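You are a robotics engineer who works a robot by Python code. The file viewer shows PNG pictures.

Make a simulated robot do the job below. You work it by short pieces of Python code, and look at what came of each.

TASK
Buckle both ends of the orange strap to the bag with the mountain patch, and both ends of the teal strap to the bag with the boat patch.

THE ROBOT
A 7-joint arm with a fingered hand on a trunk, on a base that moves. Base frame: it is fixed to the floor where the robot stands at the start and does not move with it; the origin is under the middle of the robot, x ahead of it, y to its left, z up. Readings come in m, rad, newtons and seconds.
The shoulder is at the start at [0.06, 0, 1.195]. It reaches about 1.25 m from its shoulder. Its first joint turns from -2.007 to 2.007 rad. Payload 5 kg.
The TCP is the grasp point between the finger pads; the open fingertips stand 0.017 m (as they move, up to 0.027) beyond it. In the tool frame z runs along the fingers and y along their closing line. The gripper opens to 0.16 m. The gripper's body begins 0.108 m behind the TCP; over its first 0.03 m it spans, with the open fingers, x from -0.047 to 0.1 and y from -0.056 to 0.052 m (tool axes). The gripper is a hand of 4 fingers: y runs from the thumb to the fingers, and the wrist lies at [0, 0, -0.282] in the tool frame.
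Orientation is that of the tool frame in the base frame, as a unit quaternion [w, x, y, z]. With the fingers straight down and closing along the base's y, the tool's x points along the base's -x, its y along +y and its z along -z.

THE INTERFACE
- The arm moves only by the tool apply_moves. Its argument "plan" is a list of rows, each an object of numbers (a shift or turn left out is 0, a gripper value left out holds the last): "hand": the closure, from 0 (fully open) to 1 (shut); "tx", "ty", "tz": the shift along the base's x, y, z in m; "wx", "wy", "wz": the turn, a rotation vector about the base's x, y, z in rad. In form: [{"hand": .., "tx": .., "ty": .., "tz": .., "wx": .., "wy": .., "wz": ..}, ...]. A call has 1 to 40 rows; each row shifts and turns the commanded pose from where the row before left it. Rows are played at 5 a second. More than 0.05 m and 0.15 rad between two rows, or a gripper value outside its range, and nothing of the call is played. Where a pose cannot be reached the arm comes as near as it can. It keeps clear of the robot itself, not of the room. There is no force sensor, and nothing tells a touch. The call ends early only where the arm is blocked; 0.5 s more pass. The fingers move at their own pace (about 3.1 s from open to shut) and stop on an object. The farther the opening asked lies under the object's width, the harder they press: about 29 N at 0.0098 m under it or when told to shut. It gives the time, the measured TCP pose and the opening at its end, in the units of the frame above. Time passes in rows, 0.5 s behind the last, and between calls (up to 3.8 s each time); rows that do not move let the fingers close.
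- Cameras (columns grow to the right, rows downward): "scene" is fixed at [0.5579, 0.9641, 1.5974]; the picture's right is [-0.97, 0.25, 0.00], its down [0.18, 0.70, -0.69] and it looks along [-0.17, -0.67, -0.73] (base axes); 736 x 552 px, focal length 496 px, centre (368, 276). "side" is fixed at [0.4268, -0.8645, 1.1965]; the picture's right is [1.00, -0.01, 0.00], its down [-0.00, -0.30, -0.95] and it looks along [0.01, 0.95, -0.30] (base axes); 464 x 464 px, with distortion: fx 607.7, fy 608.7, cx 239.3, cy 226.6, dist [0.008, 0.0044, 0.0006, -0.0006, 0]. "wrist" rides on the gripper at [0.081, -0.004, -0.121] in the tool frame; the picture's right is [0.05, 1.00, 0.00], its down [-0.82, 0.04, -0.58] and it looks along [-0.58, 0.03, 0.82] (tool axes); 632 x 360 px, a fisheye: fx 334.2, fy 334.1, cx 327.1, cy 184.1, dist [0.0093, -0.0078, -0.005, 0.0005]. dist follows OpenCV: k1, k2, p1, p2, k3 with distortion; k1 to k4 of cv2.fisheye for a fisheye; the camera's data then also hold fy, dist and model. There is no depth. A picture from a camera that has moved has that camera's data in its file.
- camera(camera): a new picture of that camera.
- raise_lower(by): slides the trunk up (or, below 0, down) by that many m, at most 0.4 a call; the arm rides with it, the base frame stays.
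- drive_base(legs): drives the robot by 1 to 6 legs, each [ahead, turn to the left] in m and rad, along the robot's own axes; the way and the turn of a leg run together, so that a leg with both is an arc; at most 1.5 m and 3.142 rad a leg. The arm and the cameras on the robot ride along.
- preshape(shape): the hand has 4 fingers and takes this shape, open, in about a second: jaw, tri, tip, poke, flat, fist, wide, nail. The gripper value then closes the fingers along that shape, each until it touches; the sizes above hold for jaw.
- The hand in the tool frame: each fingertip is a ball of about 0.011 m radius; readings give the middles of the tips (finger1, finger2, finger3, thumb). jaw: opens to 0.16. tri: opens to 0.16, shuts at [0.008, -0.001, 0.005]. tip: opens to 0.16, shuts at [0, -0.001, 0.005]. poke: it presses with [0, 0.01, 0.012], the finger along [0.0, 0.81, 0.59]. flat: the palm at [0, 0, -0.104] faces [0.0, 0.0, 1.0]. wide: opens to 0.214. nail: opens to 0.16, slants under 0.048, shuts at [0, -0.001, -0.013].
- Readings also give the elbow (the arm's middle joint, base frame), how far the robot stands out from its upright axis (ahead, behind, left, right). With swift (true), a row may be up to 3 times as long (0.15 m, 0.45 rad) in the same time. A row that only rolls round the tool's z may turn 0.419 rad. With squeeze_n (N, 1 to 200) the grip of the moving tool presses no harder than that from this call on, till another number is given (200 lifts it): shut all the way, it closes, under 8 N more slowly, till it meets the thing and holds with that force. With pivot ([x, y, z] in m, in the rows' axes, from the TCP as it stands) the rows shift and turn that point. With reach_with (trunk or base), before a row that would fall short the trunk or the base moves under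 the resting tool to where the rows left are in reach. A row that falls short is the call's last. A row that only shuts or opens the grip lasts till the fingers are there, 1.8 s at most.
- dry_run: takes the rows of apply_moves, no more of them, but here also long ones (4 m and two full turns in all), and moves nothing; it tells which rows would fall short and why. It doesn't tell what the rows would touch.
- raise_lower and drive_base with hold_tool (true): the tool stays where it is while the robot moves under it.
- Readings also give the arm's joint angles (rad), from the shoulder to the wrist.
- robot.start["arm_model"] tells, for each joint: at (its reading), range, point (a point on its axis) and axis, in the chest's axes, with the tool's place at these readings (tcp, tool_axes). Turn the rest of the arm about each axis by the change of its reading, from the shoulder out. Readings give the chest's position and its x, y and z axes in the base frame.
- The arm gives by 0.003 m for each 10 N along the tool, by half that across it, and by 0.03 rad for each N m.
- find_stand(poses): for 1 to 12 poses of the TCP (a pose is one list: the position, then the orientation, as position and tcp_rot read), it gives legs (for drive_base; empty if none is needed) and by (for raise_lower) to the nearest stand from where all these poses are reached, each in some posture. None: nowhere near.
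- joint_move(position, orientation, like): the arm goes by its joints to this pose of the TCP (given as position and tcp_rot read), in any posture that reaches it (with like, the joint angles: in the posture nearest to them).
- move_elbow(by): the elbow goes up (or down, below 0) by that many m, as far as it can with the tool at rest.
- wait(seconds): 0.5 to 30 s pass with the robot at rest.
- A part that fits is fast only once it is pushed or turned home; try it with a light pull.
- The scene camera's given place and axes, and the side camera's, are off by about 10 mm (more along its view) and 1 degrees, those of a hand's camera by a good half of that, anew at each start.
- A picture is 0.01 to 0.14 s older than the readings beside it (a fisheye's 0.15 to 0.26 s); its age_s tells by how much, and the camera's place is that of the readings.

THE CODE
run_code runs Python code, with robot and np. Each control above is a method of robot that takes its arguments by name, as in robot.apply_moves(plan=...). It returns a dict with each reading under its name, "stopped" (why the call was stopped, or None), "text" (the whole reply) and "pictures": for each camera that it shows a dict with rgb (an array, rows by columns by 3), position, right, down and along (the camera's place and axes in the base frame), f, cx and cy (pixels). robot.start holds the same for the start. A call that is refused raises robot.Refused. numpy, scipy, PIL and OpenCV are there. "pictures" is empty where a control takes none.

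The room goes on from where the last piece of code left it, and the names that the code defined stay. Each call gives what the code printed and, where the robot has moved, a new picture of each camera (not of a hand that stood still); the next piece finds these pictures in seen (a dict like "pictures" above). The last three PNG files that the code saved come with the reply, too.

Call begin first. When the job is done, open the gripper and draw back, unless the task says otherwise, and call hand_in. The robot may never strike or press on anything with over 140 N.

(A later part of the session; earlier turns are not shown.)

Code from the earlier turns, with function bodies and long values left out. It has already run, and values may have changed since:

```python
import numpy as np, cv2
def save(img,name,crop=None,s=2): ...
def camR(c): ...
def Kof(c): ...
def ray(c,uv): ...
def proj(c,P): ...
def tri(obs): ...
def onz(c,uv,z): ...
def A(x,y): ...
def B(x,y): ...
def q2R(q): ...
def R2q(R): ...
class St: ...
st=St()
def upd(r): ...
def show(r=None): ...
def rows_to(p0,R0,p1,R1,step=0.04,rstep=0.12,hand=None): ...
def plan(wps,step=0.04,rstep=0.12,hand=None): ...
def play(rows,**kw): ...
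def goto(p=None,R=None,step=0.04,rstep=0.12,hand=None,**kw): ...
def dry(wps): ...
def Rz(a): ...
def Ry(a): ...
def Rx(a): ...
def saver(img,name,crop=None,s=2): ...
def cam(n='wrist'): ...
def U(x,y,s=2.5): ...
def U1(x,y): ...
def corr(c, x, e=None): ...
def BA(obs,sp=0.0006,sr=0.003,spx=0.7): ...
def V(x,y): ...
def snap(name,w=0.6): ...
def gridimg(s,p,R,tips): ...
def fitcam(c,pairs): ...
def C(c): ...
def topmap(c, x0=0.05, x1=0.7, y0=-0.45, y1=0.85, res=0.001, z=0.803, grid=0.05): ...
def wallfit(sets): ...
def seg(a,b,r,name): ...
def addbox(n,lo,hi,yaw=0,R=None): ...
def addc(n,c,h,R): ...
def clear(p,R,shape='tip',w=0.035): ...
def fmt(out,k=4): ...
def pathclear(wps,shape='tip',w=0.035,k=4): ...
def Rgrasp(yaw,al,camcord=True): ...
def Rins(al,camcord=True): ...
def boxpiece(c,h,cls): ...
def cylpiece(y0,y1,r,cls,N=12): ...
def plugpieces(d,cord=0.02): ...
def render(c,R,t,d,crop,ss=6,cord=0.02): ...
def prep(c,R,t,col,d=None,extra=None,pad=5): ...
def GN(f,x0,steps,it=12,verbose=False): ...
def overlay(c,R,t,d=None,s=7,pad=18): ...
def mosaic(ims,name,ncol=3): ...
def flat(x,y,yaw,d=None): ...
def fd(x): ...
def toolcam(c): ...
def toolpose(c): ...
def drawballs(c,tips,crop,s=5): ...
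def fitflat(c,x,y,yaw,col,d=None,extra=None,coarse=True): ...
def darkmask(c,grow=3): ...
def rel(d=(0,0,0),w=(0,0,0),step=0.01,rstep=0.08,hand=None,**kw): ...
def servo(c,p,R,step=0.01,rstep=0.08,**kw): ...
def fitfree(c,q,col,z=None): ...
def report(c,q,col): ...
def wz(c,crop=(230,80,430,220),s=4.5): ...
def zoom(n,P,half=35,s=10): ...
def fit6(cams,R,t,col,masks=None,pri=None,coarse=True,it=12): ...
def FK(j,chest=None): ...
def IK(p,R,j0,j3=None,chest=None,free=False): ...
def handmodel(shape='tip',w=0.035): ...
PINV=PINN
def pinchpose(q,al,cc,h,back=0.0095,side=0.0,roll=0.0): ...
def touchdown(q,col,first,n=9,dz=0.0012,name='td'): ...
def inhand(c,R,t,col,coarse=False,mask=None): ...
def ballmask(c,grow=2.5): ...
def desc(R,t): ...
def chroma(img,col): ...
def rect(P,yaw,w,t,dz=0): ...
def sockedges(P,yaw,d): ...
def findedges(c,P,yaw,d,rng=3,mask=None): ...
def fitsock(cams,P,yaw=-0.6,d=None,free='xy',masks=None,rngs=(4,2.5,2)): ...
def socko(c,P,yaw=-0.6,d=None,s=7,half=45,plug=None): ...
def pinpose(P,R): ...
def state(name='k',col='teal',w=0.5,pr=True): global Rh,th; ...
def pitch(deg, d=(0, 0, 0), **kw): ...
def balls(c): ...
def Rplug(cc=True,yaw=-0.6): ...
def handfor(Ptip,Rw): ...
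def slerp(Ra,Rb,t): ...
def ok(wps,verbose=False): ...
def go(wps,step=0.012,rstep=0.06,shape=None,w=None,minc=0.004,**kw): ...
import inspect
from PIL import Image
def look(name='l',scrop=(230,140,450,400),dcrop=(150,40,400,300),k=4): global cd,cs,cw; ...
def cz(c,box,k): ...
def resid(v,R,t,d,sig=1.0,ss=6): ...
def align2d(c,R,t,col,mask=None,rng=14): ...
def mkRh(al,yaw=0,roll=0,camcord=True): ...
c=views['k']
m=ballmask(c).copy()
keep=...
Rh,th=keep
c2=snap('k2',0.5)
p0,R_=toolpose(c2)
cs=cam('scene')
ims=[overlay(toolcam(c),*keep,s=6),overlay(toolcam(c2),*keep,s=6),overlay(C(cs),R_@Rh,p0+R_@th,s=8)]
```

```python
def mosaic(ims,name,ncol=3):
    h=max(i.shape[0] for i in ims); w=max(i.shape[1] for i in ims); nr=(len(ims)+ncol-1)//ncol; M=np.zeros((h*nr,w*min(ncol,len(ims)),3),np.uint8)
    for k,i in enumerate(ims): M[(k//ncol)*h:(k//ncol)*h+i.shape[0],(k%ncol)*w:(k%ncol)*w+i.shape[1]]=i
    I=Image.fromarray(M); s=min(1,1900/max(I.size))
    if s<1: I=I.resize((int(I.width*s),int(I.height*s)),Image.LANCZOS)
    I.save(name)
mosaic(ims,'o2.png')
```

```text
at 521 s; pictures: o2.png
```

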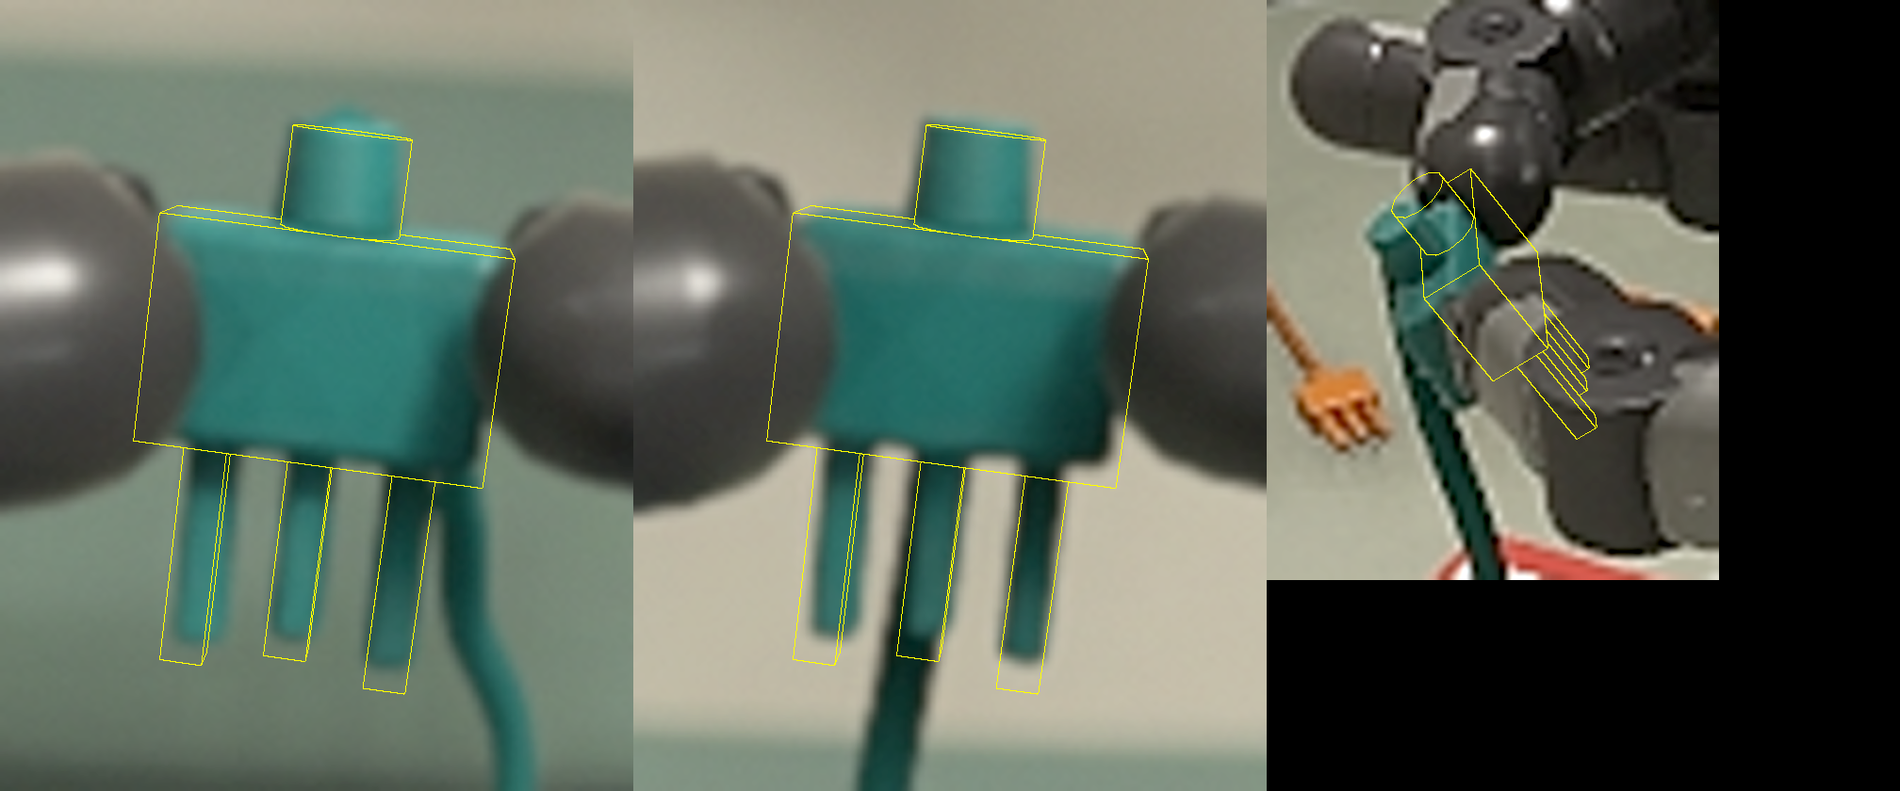

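```python
m2=ballmask(c2).copy(); cv2.fillConvexPoly(m2.view(np.uint8),np.array([[318,198],[330,198],[326,260],[310,260]]),0)
best=[]
for a0 in (-15,-25,-35):
  for dz in (0.008,0.012,0.016):
    R_=mkRh(a0,-2.5); t_=PINV-R_@np.array([-0.001,-0.009,dz]); t_,q=align2d(c2,R_,t_,'teal')
    R2,t2,rms=inhand(c2,R_,t_,'teal',coarse=False,mask=m2); print(a0,dz,round(q,3),'  ',desc(R2,t2),round(rms,3)); best.append((rms,R2,t2))
best.sort(key=lambda b:b[0]); keep=best[0][1:]
p0,R_=toolpose(c2)
mosaic([overlay(toolcam(c),*keep,s=6),overlay(toolcam(c2),*keep,s=6),overlay(C(cs),R_@keep[0],p0+R_@keep[1],s=8)],'o2.png')
print(st.r['fingertips'],st.r['gripper_width'])
```

```text
-15 0.008 0.842    alpha -33.1  yaw -5.3 roll -3.5  pinch in plug frame[-0.0035 -0.0089  0.012 ] 0.117
-15 0.012 0.858    alpha -28.0  yaw -3.2 roll -5.7  pinch in plug frame[-0.0037 -0.0103  0.0135] 0.143
-15 0.016 0.87    alpha -26.8  yaw -4.8 roll -4.9  pinch in plug frame[-0.0039 -0.011   0.0159] 0.106
-25 0.008 0.844    alpha -34.3  yaw -5.4 roll -3.9  pinch in plug frame[-0.0037 -0.0084  0.0131] 0.113
-25 0.012 0.865    alpha -26.5  yaw -4.3 roll -4.6  pinch in plug frame[-0.0035 -0.0107  0.0117] 0.106
-25 0.016 0.878    alpha -26.9  yaw -4.8 roll -4.1  pinch in plug frame[-0.0036 -0.0109  0.0159] 0.105
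-35 0.008 0.835    alpha -36.5  yaw -2.5 roll -4.4  pinch in plug frame[-0.0033 -0.0082  0.0072] 0.167
-35 0.012 0.859    alpha -32.2  yaw -4.9 roll -4.2  pinch in plug frame[-0.0036 -0.0088  0.0114] 0.114
-35 0.016 0.874    alpha -37.9  yaw -4.9 roll -3.8  pinch in plug frame[-0.0038 -0.0071  0.0162] 0.105
[[0.0305, 0.095, 0.0047], [0.0009, 0.0182, -0.0124], [-0.0297, 0.1024, 0.0017], [-0.0003, -0.0239, -0.0145]] 0.0171
at 521 s; pictures: o2.png
```

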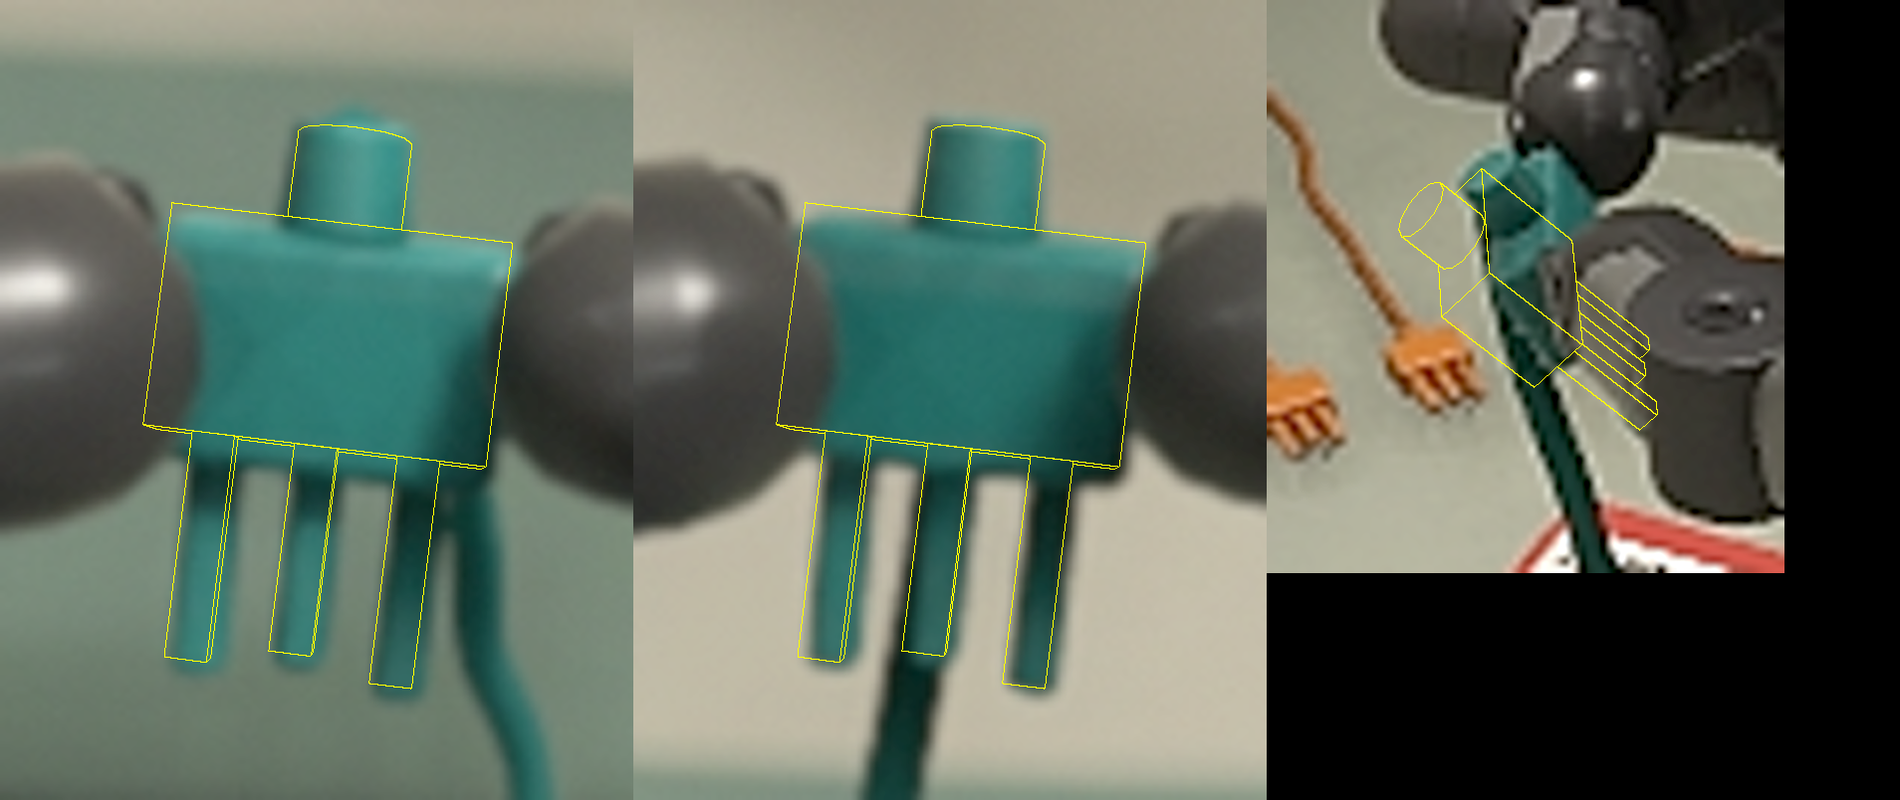

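```python
R=Rins(3)
wps=[(np.array([0.60,0.42,1.315]),R),(np.array([0.605,0.26,1.29]),R),(np.array([0.60,0.10,1.20]),R)]
print(ok(wps,True)); pathclear(wps,'nail',0.02)
go(wps,step=0.008)
robot.wait(seconds=0.8)
look(scrop=(200,100,450,480),k=3,dcrop=(150,0,464,320))
```

```text
every row is in reach
True
 leg 0 wall 0.061(sparein), board 0.210(palm), S4 0.272(palm), S3 0.286(palm)
 leg 1 wall 0.054(sparein), S2 0.277(palm), board 0.281(palm), S3 0.290(palm)
 leg 2 wall 0.054(sparein), S1 0.191(palm), bagB 0.214(palm), bag3 0.223(wrist)
at 535 s; pictures: scene, wrist, side, l.png
```

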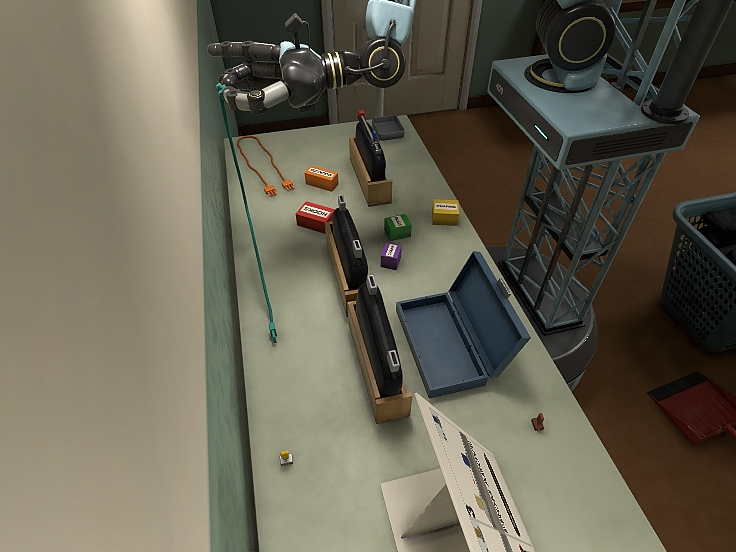

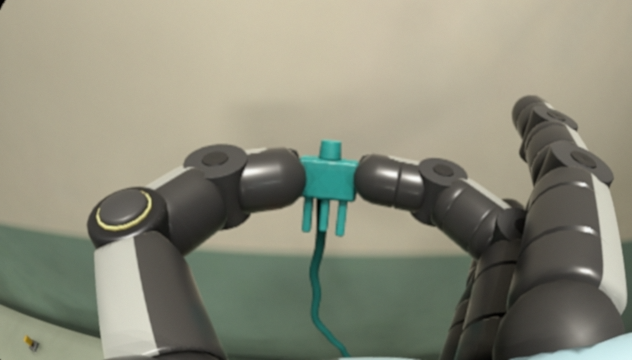

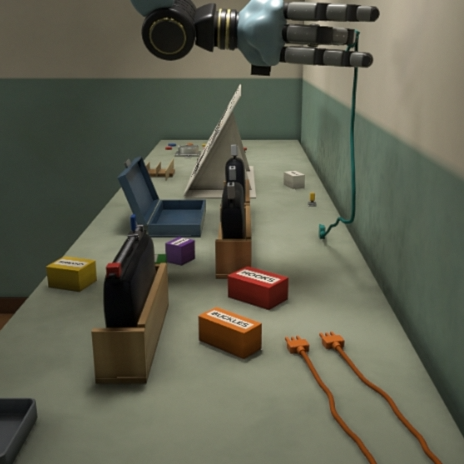

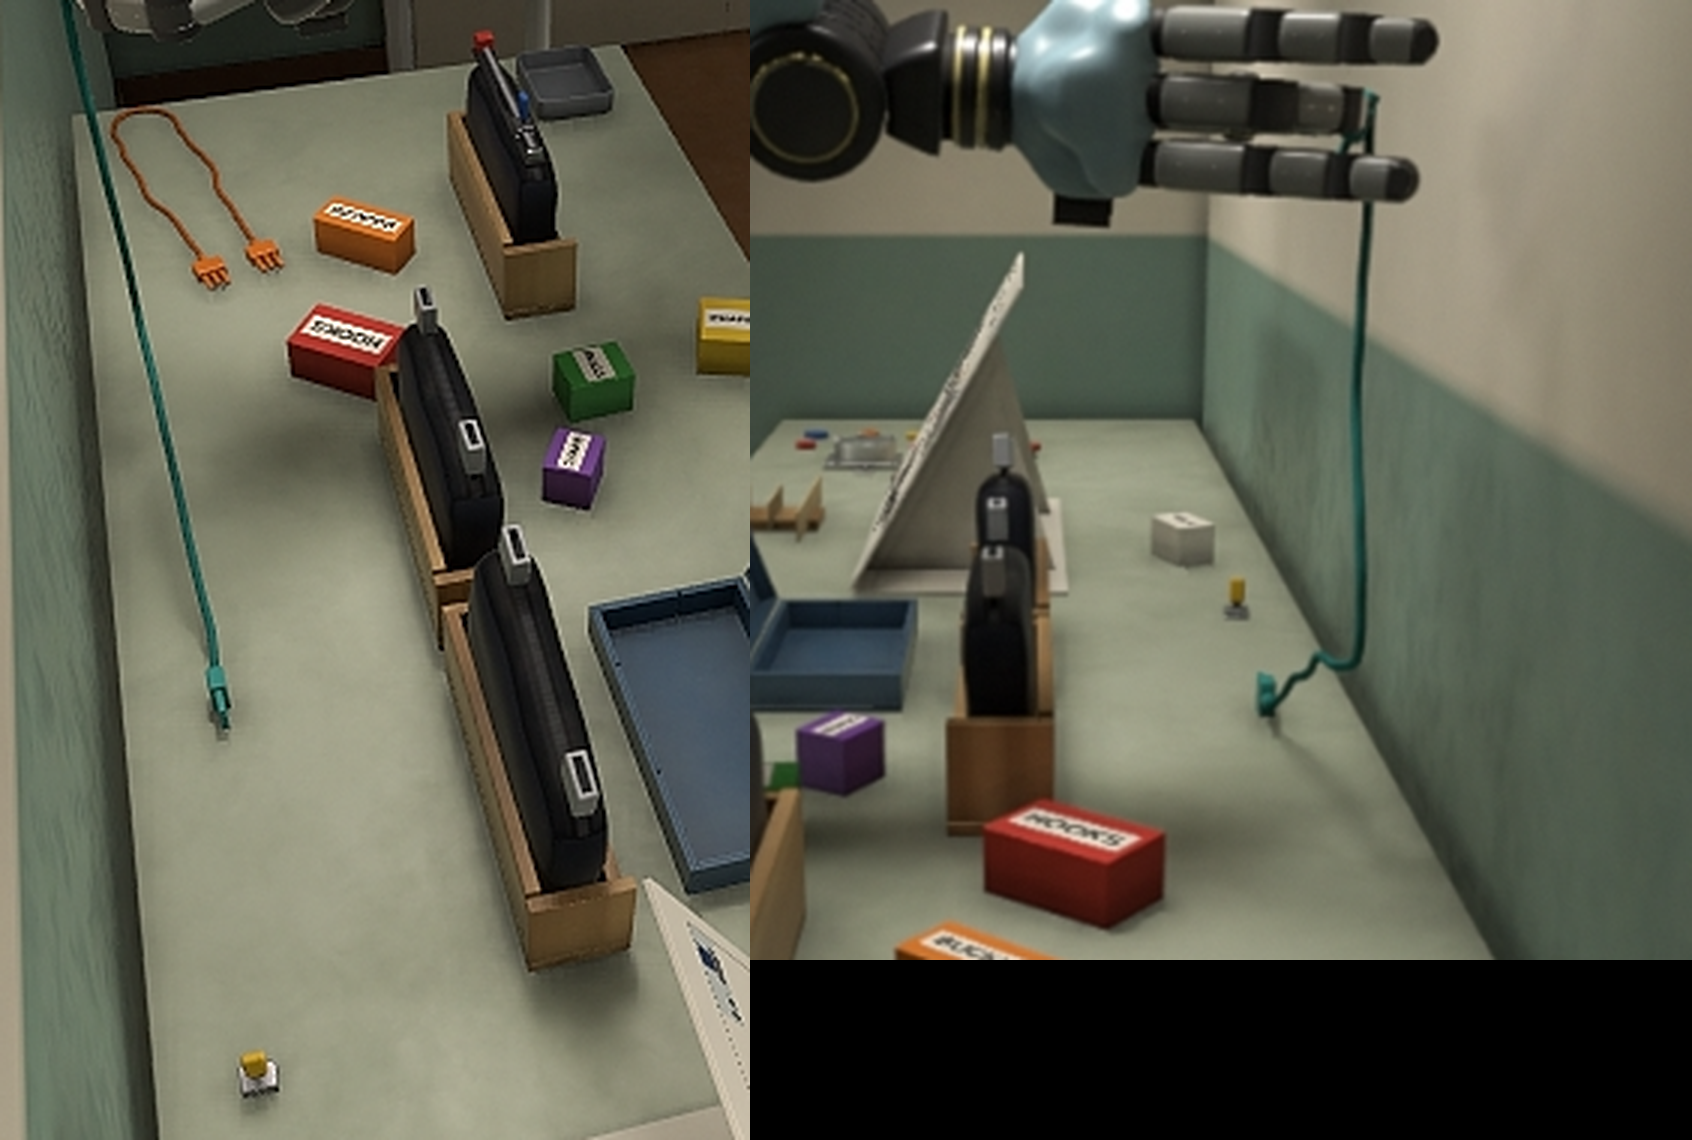

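```python
Rg=Rgrasp(148,2)
wps=[(np.array([0.575,0.13,1.12]),Rz(-12)@Rins(35)),(np.array([0.56,0.17,1.04]),Rz(-26)@Rins(65)),(np.array([0.555,0.20,0.98]),Rg),(np.array([0.555,0.20,0.82]),Rg)]
print(ok(wps,True)); pathclear(wps,'nail',0.02)
```

```text
would fall short: row 12 (row 12: joint 7 at its end (1 is at the shoulder); short by 0.014 m and 0.105 rad; another posture of the arm reaches the last pose; with reach_with the robot looks for a place from which the rows are in reach)
False
 leg 0 wall 0.056(sparein), S1 0.180(palm), bagB 0.199(sparein), S2 0.212(palm)
 leg 1 wall 0.067(cam), S1 0.099(sparein), bagB 0.106(sparein), standB 0.150(sparein)
 leg 2 wall 0.016(cam), S1 0.053(sparein), bagB 0.057(sparein), standB 0.101(sparein)
 leg 3 table 0.007(sparein), standB 0.010(sparetip), wall 0.016(cam), bagB 0.025(sparetip)
at 535 s; pictures: scene, wrist, side
```

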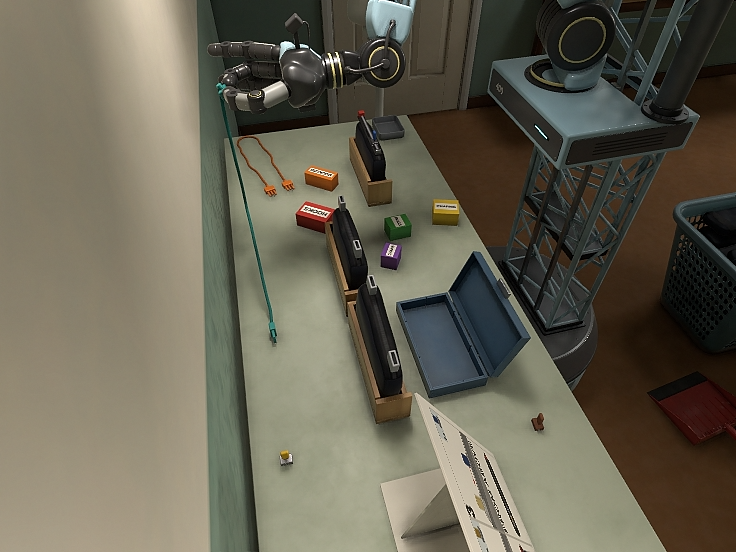

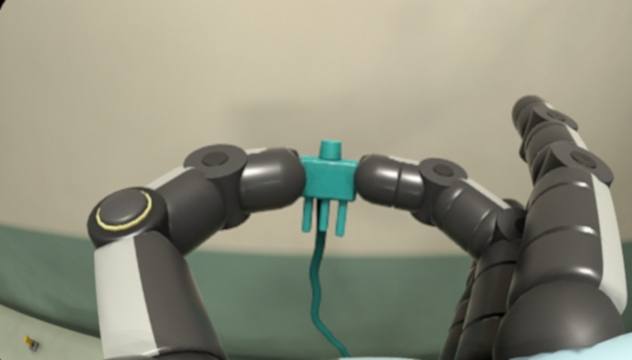

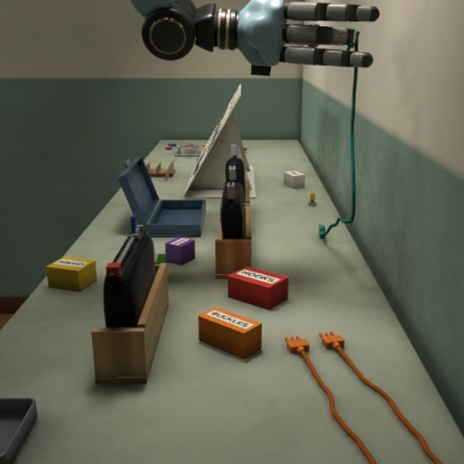

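```python
print(st.r['joint angles'], st.r["joints allow a turn about the tool's z of"])
for yw in (150,145,140):
  for y in (0.40,0.47):
    Rg=Rgrasp(yw,2); dy=180-yw
    wps=[(np.array([0.58,0.20,1.13]),Rz(-dy*0.3)@Rins(20)),(np.array([0.565,0.33,1.05]),Rz(-dy*0.8)@Rins(60)),(np.array([0.558,y,0.98]),Rg),(np.array([0.558,y,0.82]),Rg)]
    print(yw,y,ok(wps,True)); pathclear(wps,'nail',0.02)
```

```text
[0.295, 0.525, 0.592, 2.306, -2.862, 1.213, -1.946] [4.887, -1.222]
every row is in reach
150 0.4 True
 leg 0 wall 0.056(sparein), S2 0.163(palm), S1 0.165(palm), bagB 0.181(palm)
 leg 1 wall 0.076(cam), S2 0.105(sparein), bagB 0.114(sparein), S1 0.120(sparetip)
 leg 2 wall 0.014(cam), S2 0.054(sparetip), bagB 0.060(sparein), bagM 0.067(sparein)
 leg 3 table 0.007(sparein), wall 0.014(cam), standB 0.015(sparetip), bagB 0.029(sparetip)
every row is in reach
150 0.47 True
 leg 0 wall 0.056(sparein), S2 0.163(palm), S1 0.165(palm), bagB 0.181(palm)
 leg 1 wall 0.076(cam), S2 0.105(sparein), bagB 0.114(sparein), S1 0.120(sparetip)
 leg 2 wall 0.014(cam), S3 0.053(sparetip), bagM 0.059(sparein), S2 0.071(sparetip)
 leg 3 table 0.007(sparein), standM 0.012(sparetip), wall 0.014(cam), bagM 0.027(sparetip)
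every row is in reach
145 0.4 True
 leg 0 wall 0.056(sparein), S2 0.162(palm), S1 0.166(palm), bagB 0.181(palm)
 leg 1 wall 0.076(cam), S2 0.100(sparein), bagB 0.111(sparein), S1 0.118(sparetip)
 leg 2 wall 0.017(cam), S2 0.049(sparetip), bagB 0.057(sparein), bagM 0.060(sparein)
 leg 3 standB 0.007(sparetip), table 0.007(sparein), wall 0.017(cam), standM 0.020(spare)
every row is in reach
145 0.47 True
 leg 0 wall 0.056(sparein), S2 0.162(palm), S1 0.166(palm), bagB 0.181(palm)
 leg 1 wall 0.076(cam), S2 0.100(sparein), bagB 0.111(sparein), S1 0.118(sparetip)
 leg 2 wall 0.018(cam), S3 0.047(sparetip), bagM 0.055(sparein), S2 0.068(sparetip)
 leg 3 standM 0.004(sparetip), table 0.007(sparein), wall 0.018(cam), bagM 0.019(sparetip)
every row is in reach
140 0.4 True
 leg 0 wall 0.056(sparein), S2 0.161(palm), S1 0.166(palm), bagB 0.181(palm)
 leg 1 wall 0.076(cam), S2 0.095(sparein), bagB 0.108(sparein), S1 0.117(sparetip)
 leg 2 wall 0.022(cam), S2 0.046(sparetip), bagM 0.054(sparein), bagB 0.055(sparein)
 leg 3 standB -0.000(sparetip), table 0.007(sparein), standM 0.011(spare), bagB 0.014(sparetip)
every row is in reach
140 0.47 True
 leg 0 wall 0.056(sparein), S2 0.161(palm), S1 0.166(palm), bagB 0.181(palm)
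 leg 1 wall 0.076(cam), S2 0.095(sparein), bagB 0.108(sparein), S1 0.117(sparetip)
 leg 2 wall 0.023(cam), S3 0.041(sparetip), bagM 0.051(sparein), S2 0.067(sparetip)
 leg 3 standM -0.003(sparetip), table 0.007(sparein), bagM 0.012(sparetip), wall 0.023(cam)
at 535 s; pictures: scene, wrist, side
```

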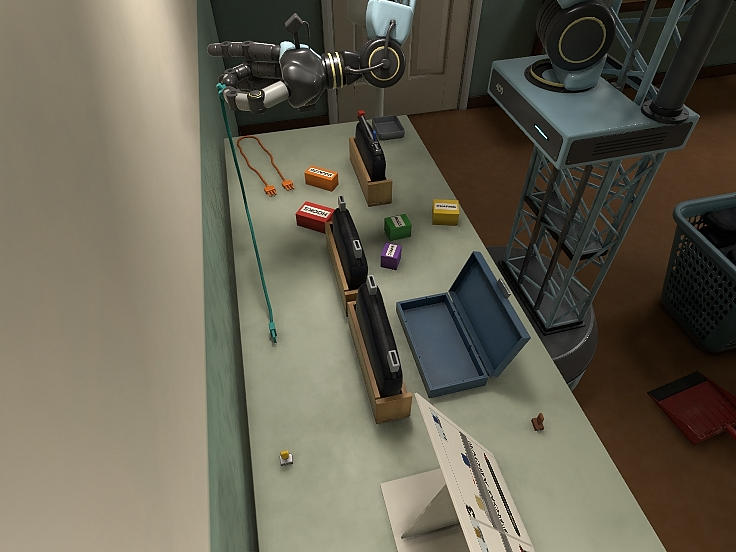

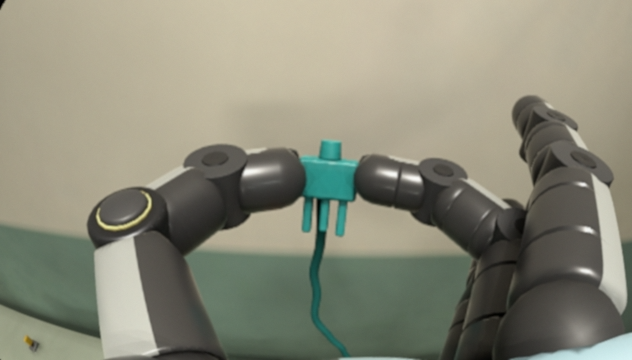

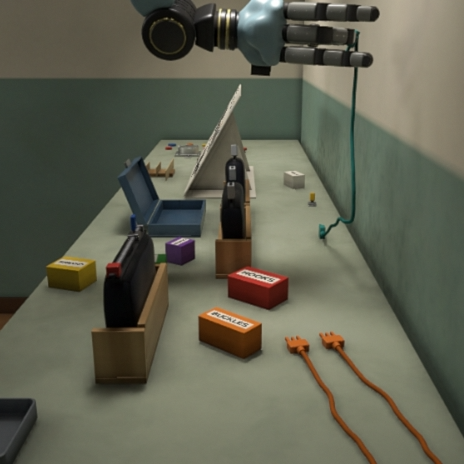

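```python
def gclear(x,y,yaw,cc=True):
    p,R=pinchpose((x,y,yaw),2,cc,-0.0015)
    out=[]
    for dz in (0,0.05,0.1):
        d=clear(p+[0,0,dz],R,'nail',0.036); d.pop('table'); out.append(min((v[0],k) for k,v in d.items()))
    return min(out)
for y in (0.12,0.22,0.42):
    print('y',y,'   x:',' '.join('%4d'%(x*1000) for x in np.arange(0.50,0.641,0.01)))
    for yaw in range(-180,180,15):
        print('yaw %4d    '%yaw,' '.join(('%4d'%(1000*v) if v>0.002 else '   .') for v in [gclear(x,y,yaw)[0] for x in np.arange(0.50,0.641,0.01)]))
```

```text
y 0.12    x:  500  510  520  530  540  550  560  570  580  590  600  610  620  630  640
yaw -180        .    .    .    .    6    .    .    .    .    .    .    .    .    .    .
yaw -165        .    3   13   22   15    5    .    .    .    .    .    .    .    .    .
yaw -150       13   23   33   34   24   14    4    .    .    .    .    .    .    .    .
yaw -135        .    7   17   14    4    .    .    .    .    .    .    .    .    .    .
yaw -120        .    .    3    3    .    .    .    .    .    .    .    .    .    .    .
yaw -105        .    .    .    .    .    .    .    .    .    .    .    .    .    .    .
yaw  -90        .    .    .    .    .    .    .    .    .    .    .    .    .    .    .
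yaw  -75        .    .    .    .    .    .    .    .    .    .    .    .    .    .    .
yaw  -60        .    .    .    8    .    .    .    .    .    .    .    .    .    .    .
yaw  -45        .    .    .    7   17    7    .    .    .    .    .    .    .    .    .
yaw  -30        .    .    .    .    2   12   19    9    .    .    .    .    .    .    .
yaw  -15        .    .    .    .    .    3   13   23   27   17    7    .    .    .    .
yaw    0        .    .    .    .    .    .   11   21   31   26   16    6    .    .    .
yaw   15        .    .    .    4    8   15   22   31   37   27   17    7    .    .    .
yaw   30        .    .    .    .    .    .    9   19   29   28   18    8    .    .    .
yaw   45        .    .    .    .    .    .    .    .   10   20   11    .    .    .    .
yaw   60        .    .    .    .    .    .    .    .    .    7    .    .    .    .    .
yaw   75        .    .    .    .    .    .    .    .    .    .    .    .    .    .    .
yaw   90        .    .    .    .    .    .    .    .    .    .    .    .    .    .    .
yaw  105        .    .    .    .    .    .    .    .    .    .    .    .    .    .    .
yaw  120        .    .    .    .    .    .    .    .    .    .    .    .    .    .    .
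yaw  135        .    .    .    .    .    .    .    .    .    .    .    .    .    .    .
yaw  150        .    .    .    .    .    .    .    .    .    .    .    .    .    .    .
yaw  165        .    .    .    .    .    .    .    .    .    .    .    .    .    .    .
y 0.22    x:  500  510  520  530  540  550  560  570  580  590  600  610  620  630  640
yaw -180       15   25   32   22   12    2    .    .    .    .    .    .    .    .    .
yaw -165       16   26   36   26   16    6    .    .    .    .    .    .    .    .    .
yaw -150       12   22   32   35   25   15    5    .    .    .    .    .    .    .    .
yaw -135        .    6   16   15    5    .    .    .    .    .    .    .    .    .    .
yaw -120        .    .    2    4    .    .    .    .    .    .    .    .    .    .    .
yaw -105        .    .    .    .    .    .    .    .    .    .    .    .    .    .    .
yaw  -90        .    .    .    .    .    .    .    .    .    .    .    .    .    .    .
yaw  -75        .    .    .    .    .    .    .    .    .    .    .    .    .    .    .
yaw  -60        .    .    .    3    2    .    .    .    .    .    .    .    .    .    .
yaw  -45        .    .    .    6   16    8    .    .    .    .    .    .    .    .    .
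yaw  -30        .    .    .    .    .   11   20   10    .    .    .    .    .    .    .
yaw  -15        .    .    .    .    .    2   12   22   28   18    8    .    .    .    .
yaw    0        .    .    .    .    .    .   10   20   30   27   17    7    .    .    .
yaw   15        .    .    .    .    .    4   14   24   34   28   18    8    .    .    .
yaw   30        .    .    .    .    .    .    8   18   28   29   19    9    .    .    .
yaw   45        .    .    .    .    .    .    .    .    9   19   12    2    .    .    .
yaw   60        .    .    .    .    .    .    .    .    .    7    .    .    .    .    .
yaw   75        .    .    .    .    .    .    .    .    .    .    .    .    .    .    .
yaw   90        .    .    .    .    .    .    .    .    .    .    .    .    .    .    .
yaw  105        .    .    .    .    .    .    .    .    .    .    .    .    .    .    .
yaw  120        .    .    .    .    .    .    .    .    6    .    .    .    .    .    .
yaw  135        .    .    .    .    .    .    2    8    .    .    .    .    .    .    .
yaw  150        .    .    .    .    4   13    3    .    .    .    .    .    .    .    .
yaw  165        .    2   12   22   14    4    .    .    .    .    .    .    .    .    .
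y 0.42    x:  500  510  520  530  540  550  560  570  580  590  600  610  620  630  640
yaw -180       12   22   32   24   14    4    .    .    .    .    .    .    .    .    .
yaw -165       14   24   34   28   18    8    .    .    .    .    .    .    .    .    .
yaw -150        9   19   29   37   27   17    7    .    .    .    .    .    .    .    .
yaw -135        .    2   12   17    7    .    .    .    .    .    .    .    .    .    .
yaw -120        .    .    .    6    .    .    .    .    .    .    .    .    .    .    .
yaw -105        .    .    .    .    .    .    .    .    .    .    .    .    .    .    .
yaw  -90        .    .    .    .    .    .    .    .    .    .    .    .    .    .    .
yaw  -75        .    .    .    .    .    .    .    .    .    .    .    .    .    .    .
yaw  -60        .    .    .    .    4    .    .    .    .    .    .    .    .    .    .
yaw  -45        .    .    .    3   13   10    .    .    .    .    .    .    .    .    .
yaw  -30        .    .    .    .    .    8   18   12    2    .    .    .    .    .    .
yaw  -15        .    .    .    .    .    .    9   19   29   20   10    .    .    .    .
yaw    0        .    .    .    .    .    .    7   17   27   29   19    9    .    .    .
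yaw   15        .    .    .    .    .    2   12   22   32   30   20   10    .    .    .
yaw   30        .    .    .    .    .    .    5   15   25   31   21   11    .    .    .
yaw   45        .    .    .    .    .    .    .    .    5   15   14    4    .    .    .
yaw   60        .    .    .    .    .    .    .    .    .    4    .    .    .    .    .
yaw   75        .    .    .    .    .    .    .    .    .    .    .    .    .    .    .
yaw   90        .    .    .    .    .    .    .    .    .    .    .    .    .    .    .
yaw  105        .    .    .    .    .    .    .    .    .    .    .    .    .    .    .
yaw  120        .    .    .    .    .    .    .    .    3    2    .    .    .    .    .
yaw  135        .    .    .    .    .    .    .    8    .    .    .    .    .    .    .
yaw  150        .    .    .    .    2   12    5    .    .    .    .    .    .    .    .
yaw  165        .    .   10   20   16    6    .    .    .    .    .    .    .    .    .
at 535 s; pictures: none, as the robot has not moved
```

```python
wps=[(np.array([0.575,0.12,1.14]),Rz(-25)@Rins(25)),(np.array([0.56,0.16,1.10]),Rz(-55)@Rins(60)),(np.array([0.56,0.20,1.06]),Rgrasp(95,2)),(np.array([0.565,0.28,1.02]),Rgrasp(25,2))]
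print(ok(wps,True)); pathclear(wps,'nail',0.02)
go(wps,step=0.008,rstep=0.06)
robot.wait(seconds=0.8)
look(scrop=(200,100,450,480),k=3,dcrop=(150,0,464,320))
```

```text
every row is in reach
True
 leg 0 wall 0.056(sparein), S1 0.178(palm), S2 0.200(palm), bagB 0.204(palm)
 leg 1 wall 0.055(thumb), S1 0.123(sparein), bagB 0.147(sparein), S2 0.193(sparein)
 leg 2 wall 0.028(thumb), S1 0.098(sparein), S2 0.112(sparein), bagB 0.121(sparein)
 leg 3 wall 0.027(thumb), S2 0.078(sparein), S3 0.086(sparetip), bagB 0.095(sparein)
at 548 s; pictures: scene, wrist, side, l.png
```

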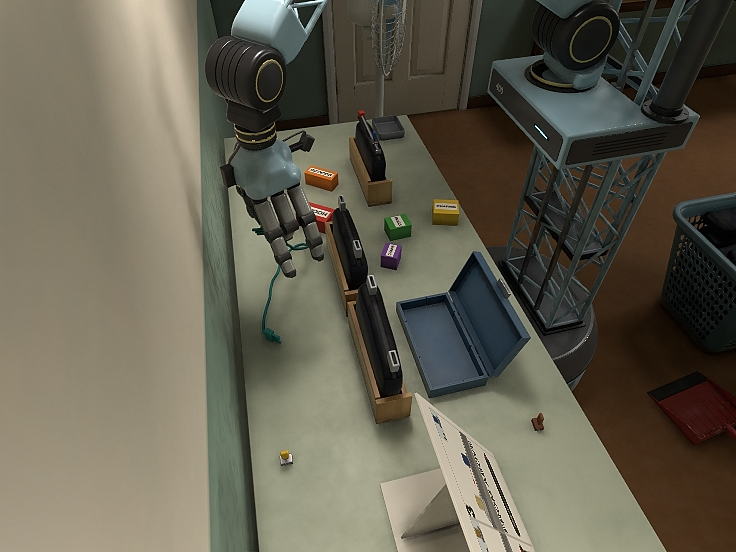

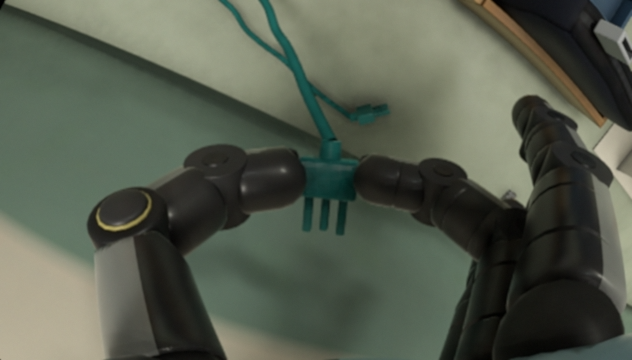

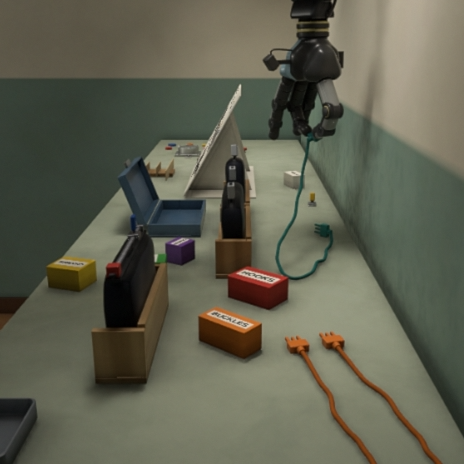

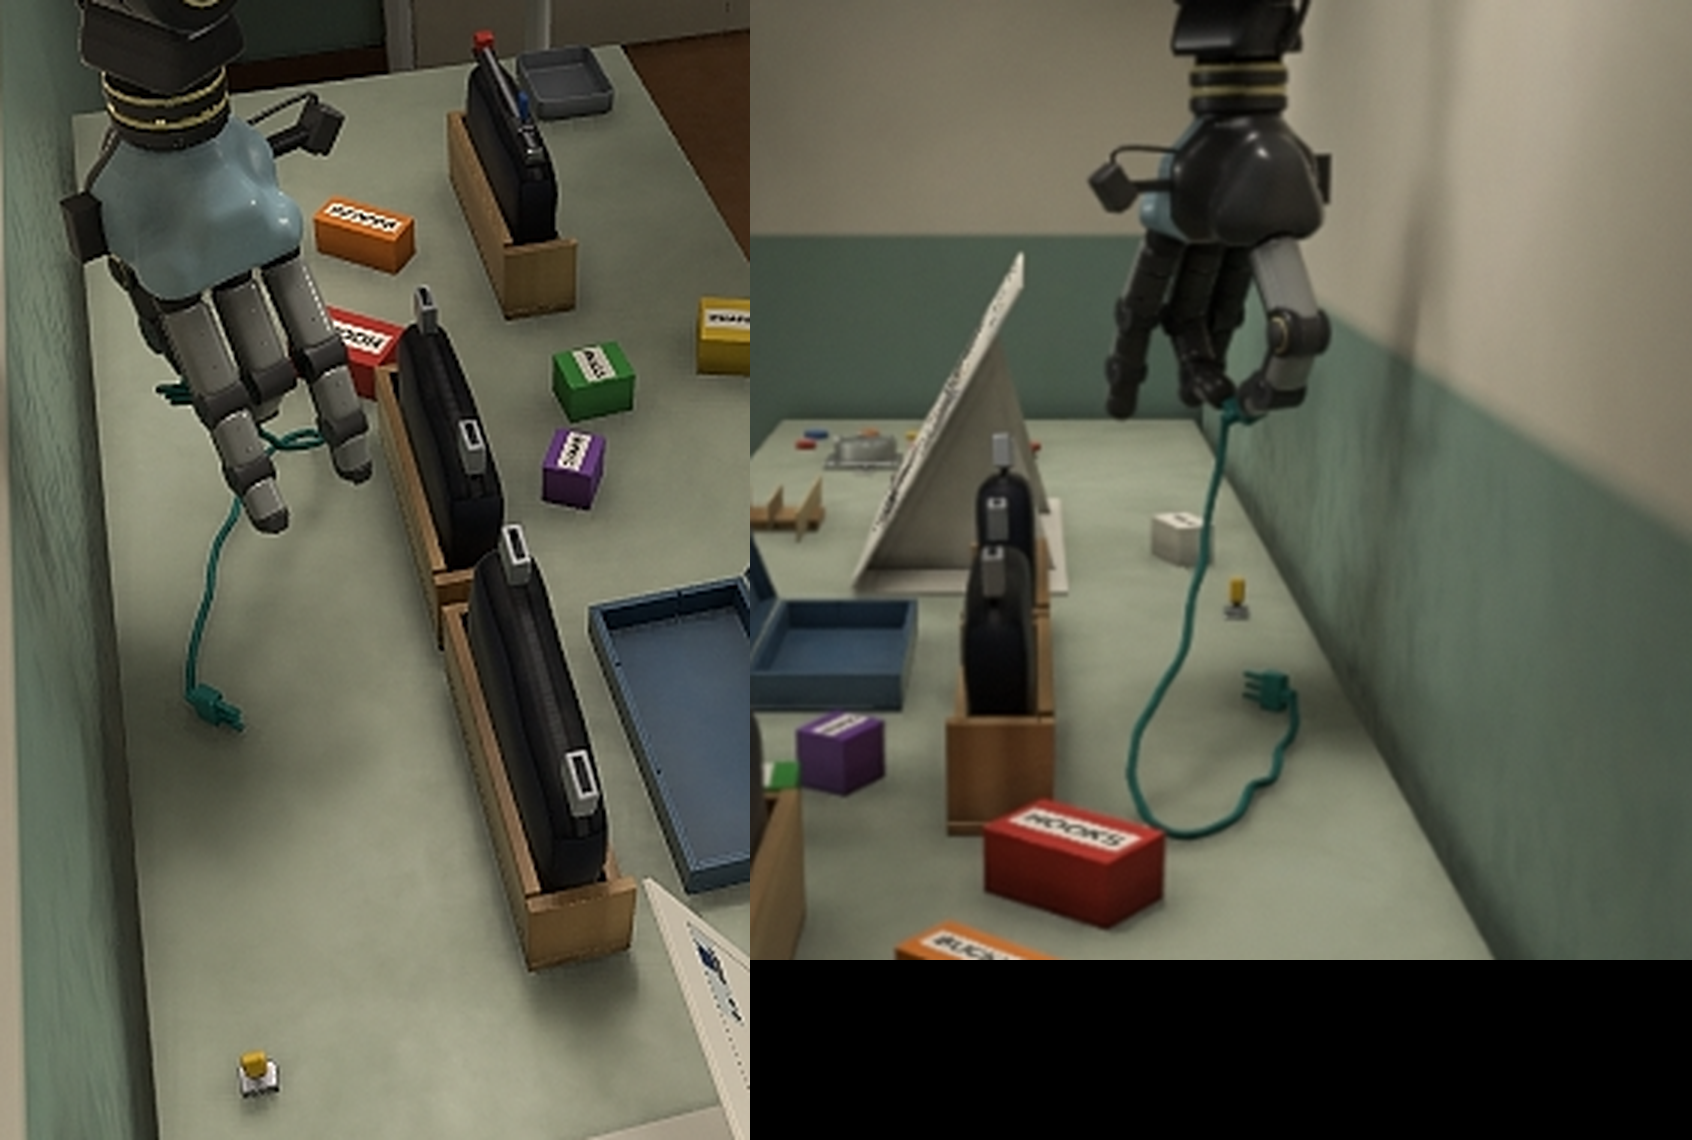

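```python
Rg=Rgrasp(22,2)
wps=[(np.array([0.57,0.38,0.95]),Rg),(np.array([0.572,0.45,0.88]),Rg),(np.array([0.572,0.445,0.835]),Rg)]
print(ok(wps,True)); pathclear(wps,'nail',0.02)
go(wps,step=0.008,rstep=0.06)
robot.wait(seconds=0.8)
look(scrop=(200,200,450,480),k=3,dcrop=(220,100,400,320))
```

```text
every row is in reach
True
 leg 0 wall 0.045(palm), bagM 0.059(sparetip), S3 0.074(sparein), S4 0.075(sparetip)
 leg 1 standM 0.041(sparetip), wall 0.044(palm), bagM 0.052(sparetip), slider 0.056(sparein)
 leg 2 table 0.022(sparein), standM 0.037(sparetip), slider 0.040(sparetip), bagM 0.043(cam)
at 557 s; pictures: scene, wrist, side, l.png
```

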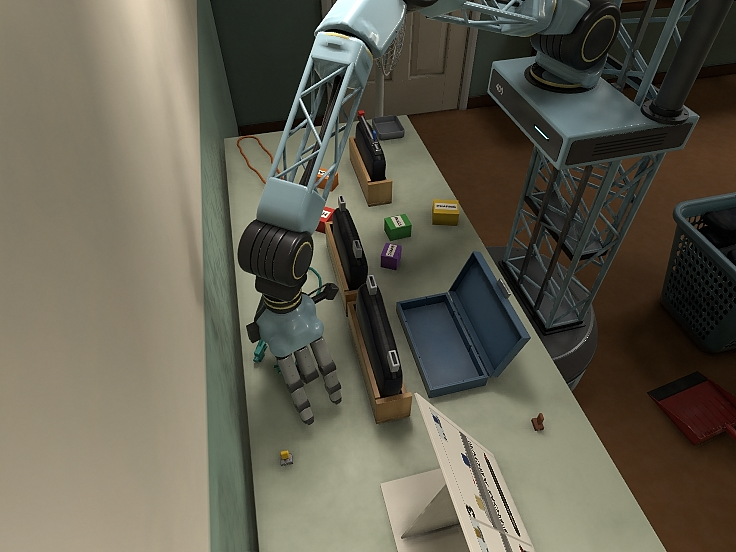

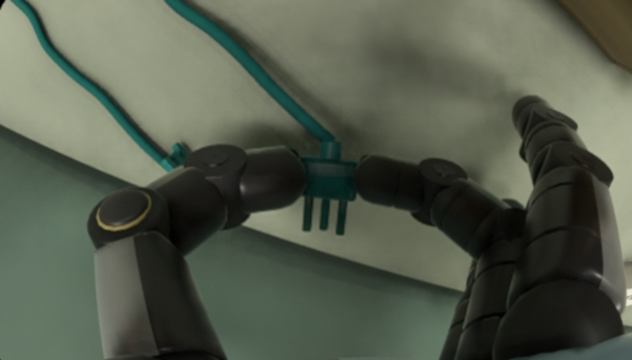

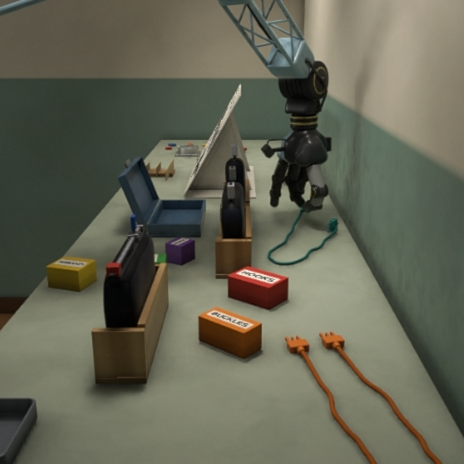

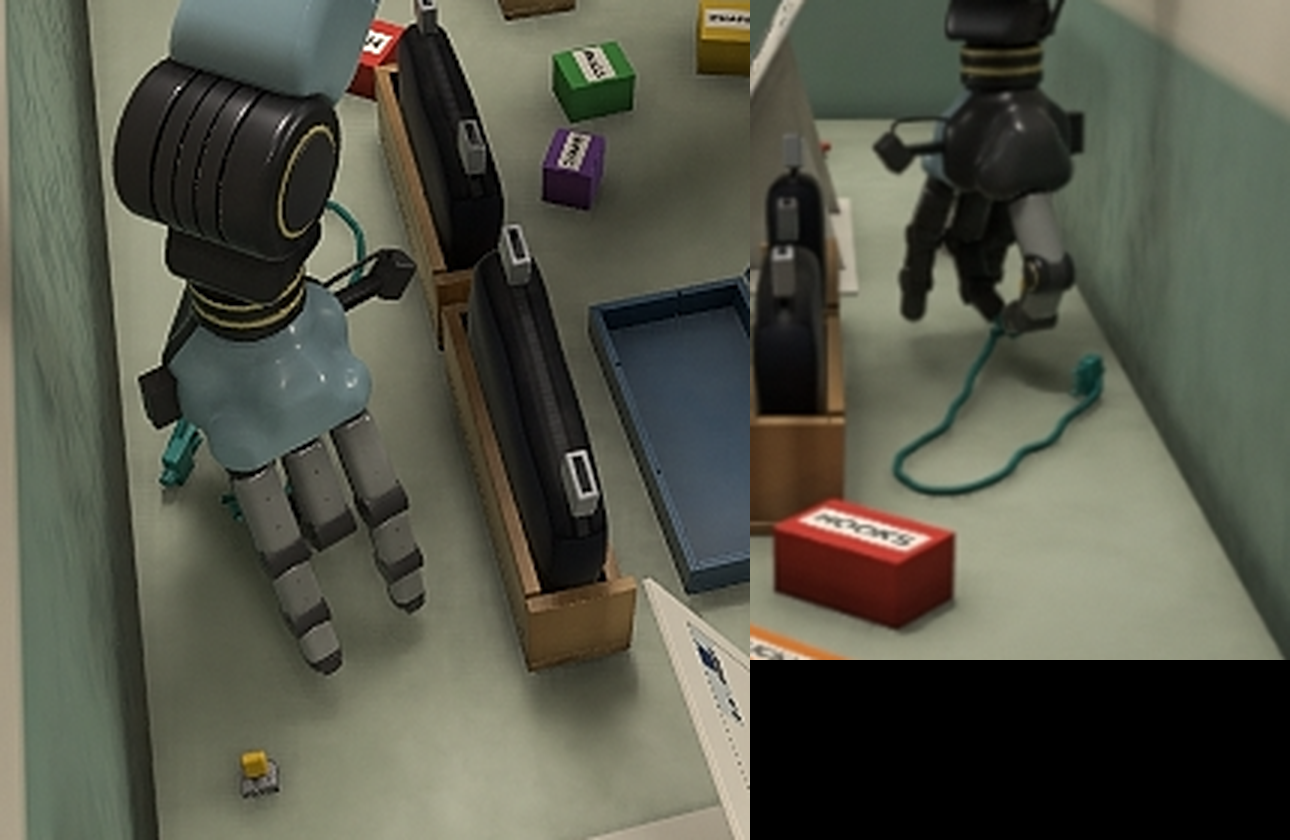

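```python
R=Rg@Rx(-5); print('spare tip dz',(R@np.array([0,0.1,0.004]))[2])
go([(np.array([0.572,0.445,0.815]),R),(np.array([0.572,0.445,0.8085]),R)],step=0.003,rstep=0.02)
c=snap('a',0.5); i1=wz(c,(230,100,430,260),4)
upd(robot.apply_moves(plan=[{'hand':0.9},{'hand':0.8},{'hand':0.76},{}]))
c=snap('a',0.6); i2=wz(c,(230,100,430,260),4)
print(st.r['fingertips'],st.r['gripper_width'],st.p)
mosaic([i1,i2],'m.png')
```

```text
spare tip dz 0.0047279136096127754
[[0.0299, 0.1223, -0.0118], [0.0001, 0.0284, -0.0115], [-0.0299, 0.1247, -0.0146], [0.0003, -0.0315, -0.0138]] 0.0383 [0.572  0.443  0.8093]
at 562 s; pictures: scene, wrist, side, m.png
```

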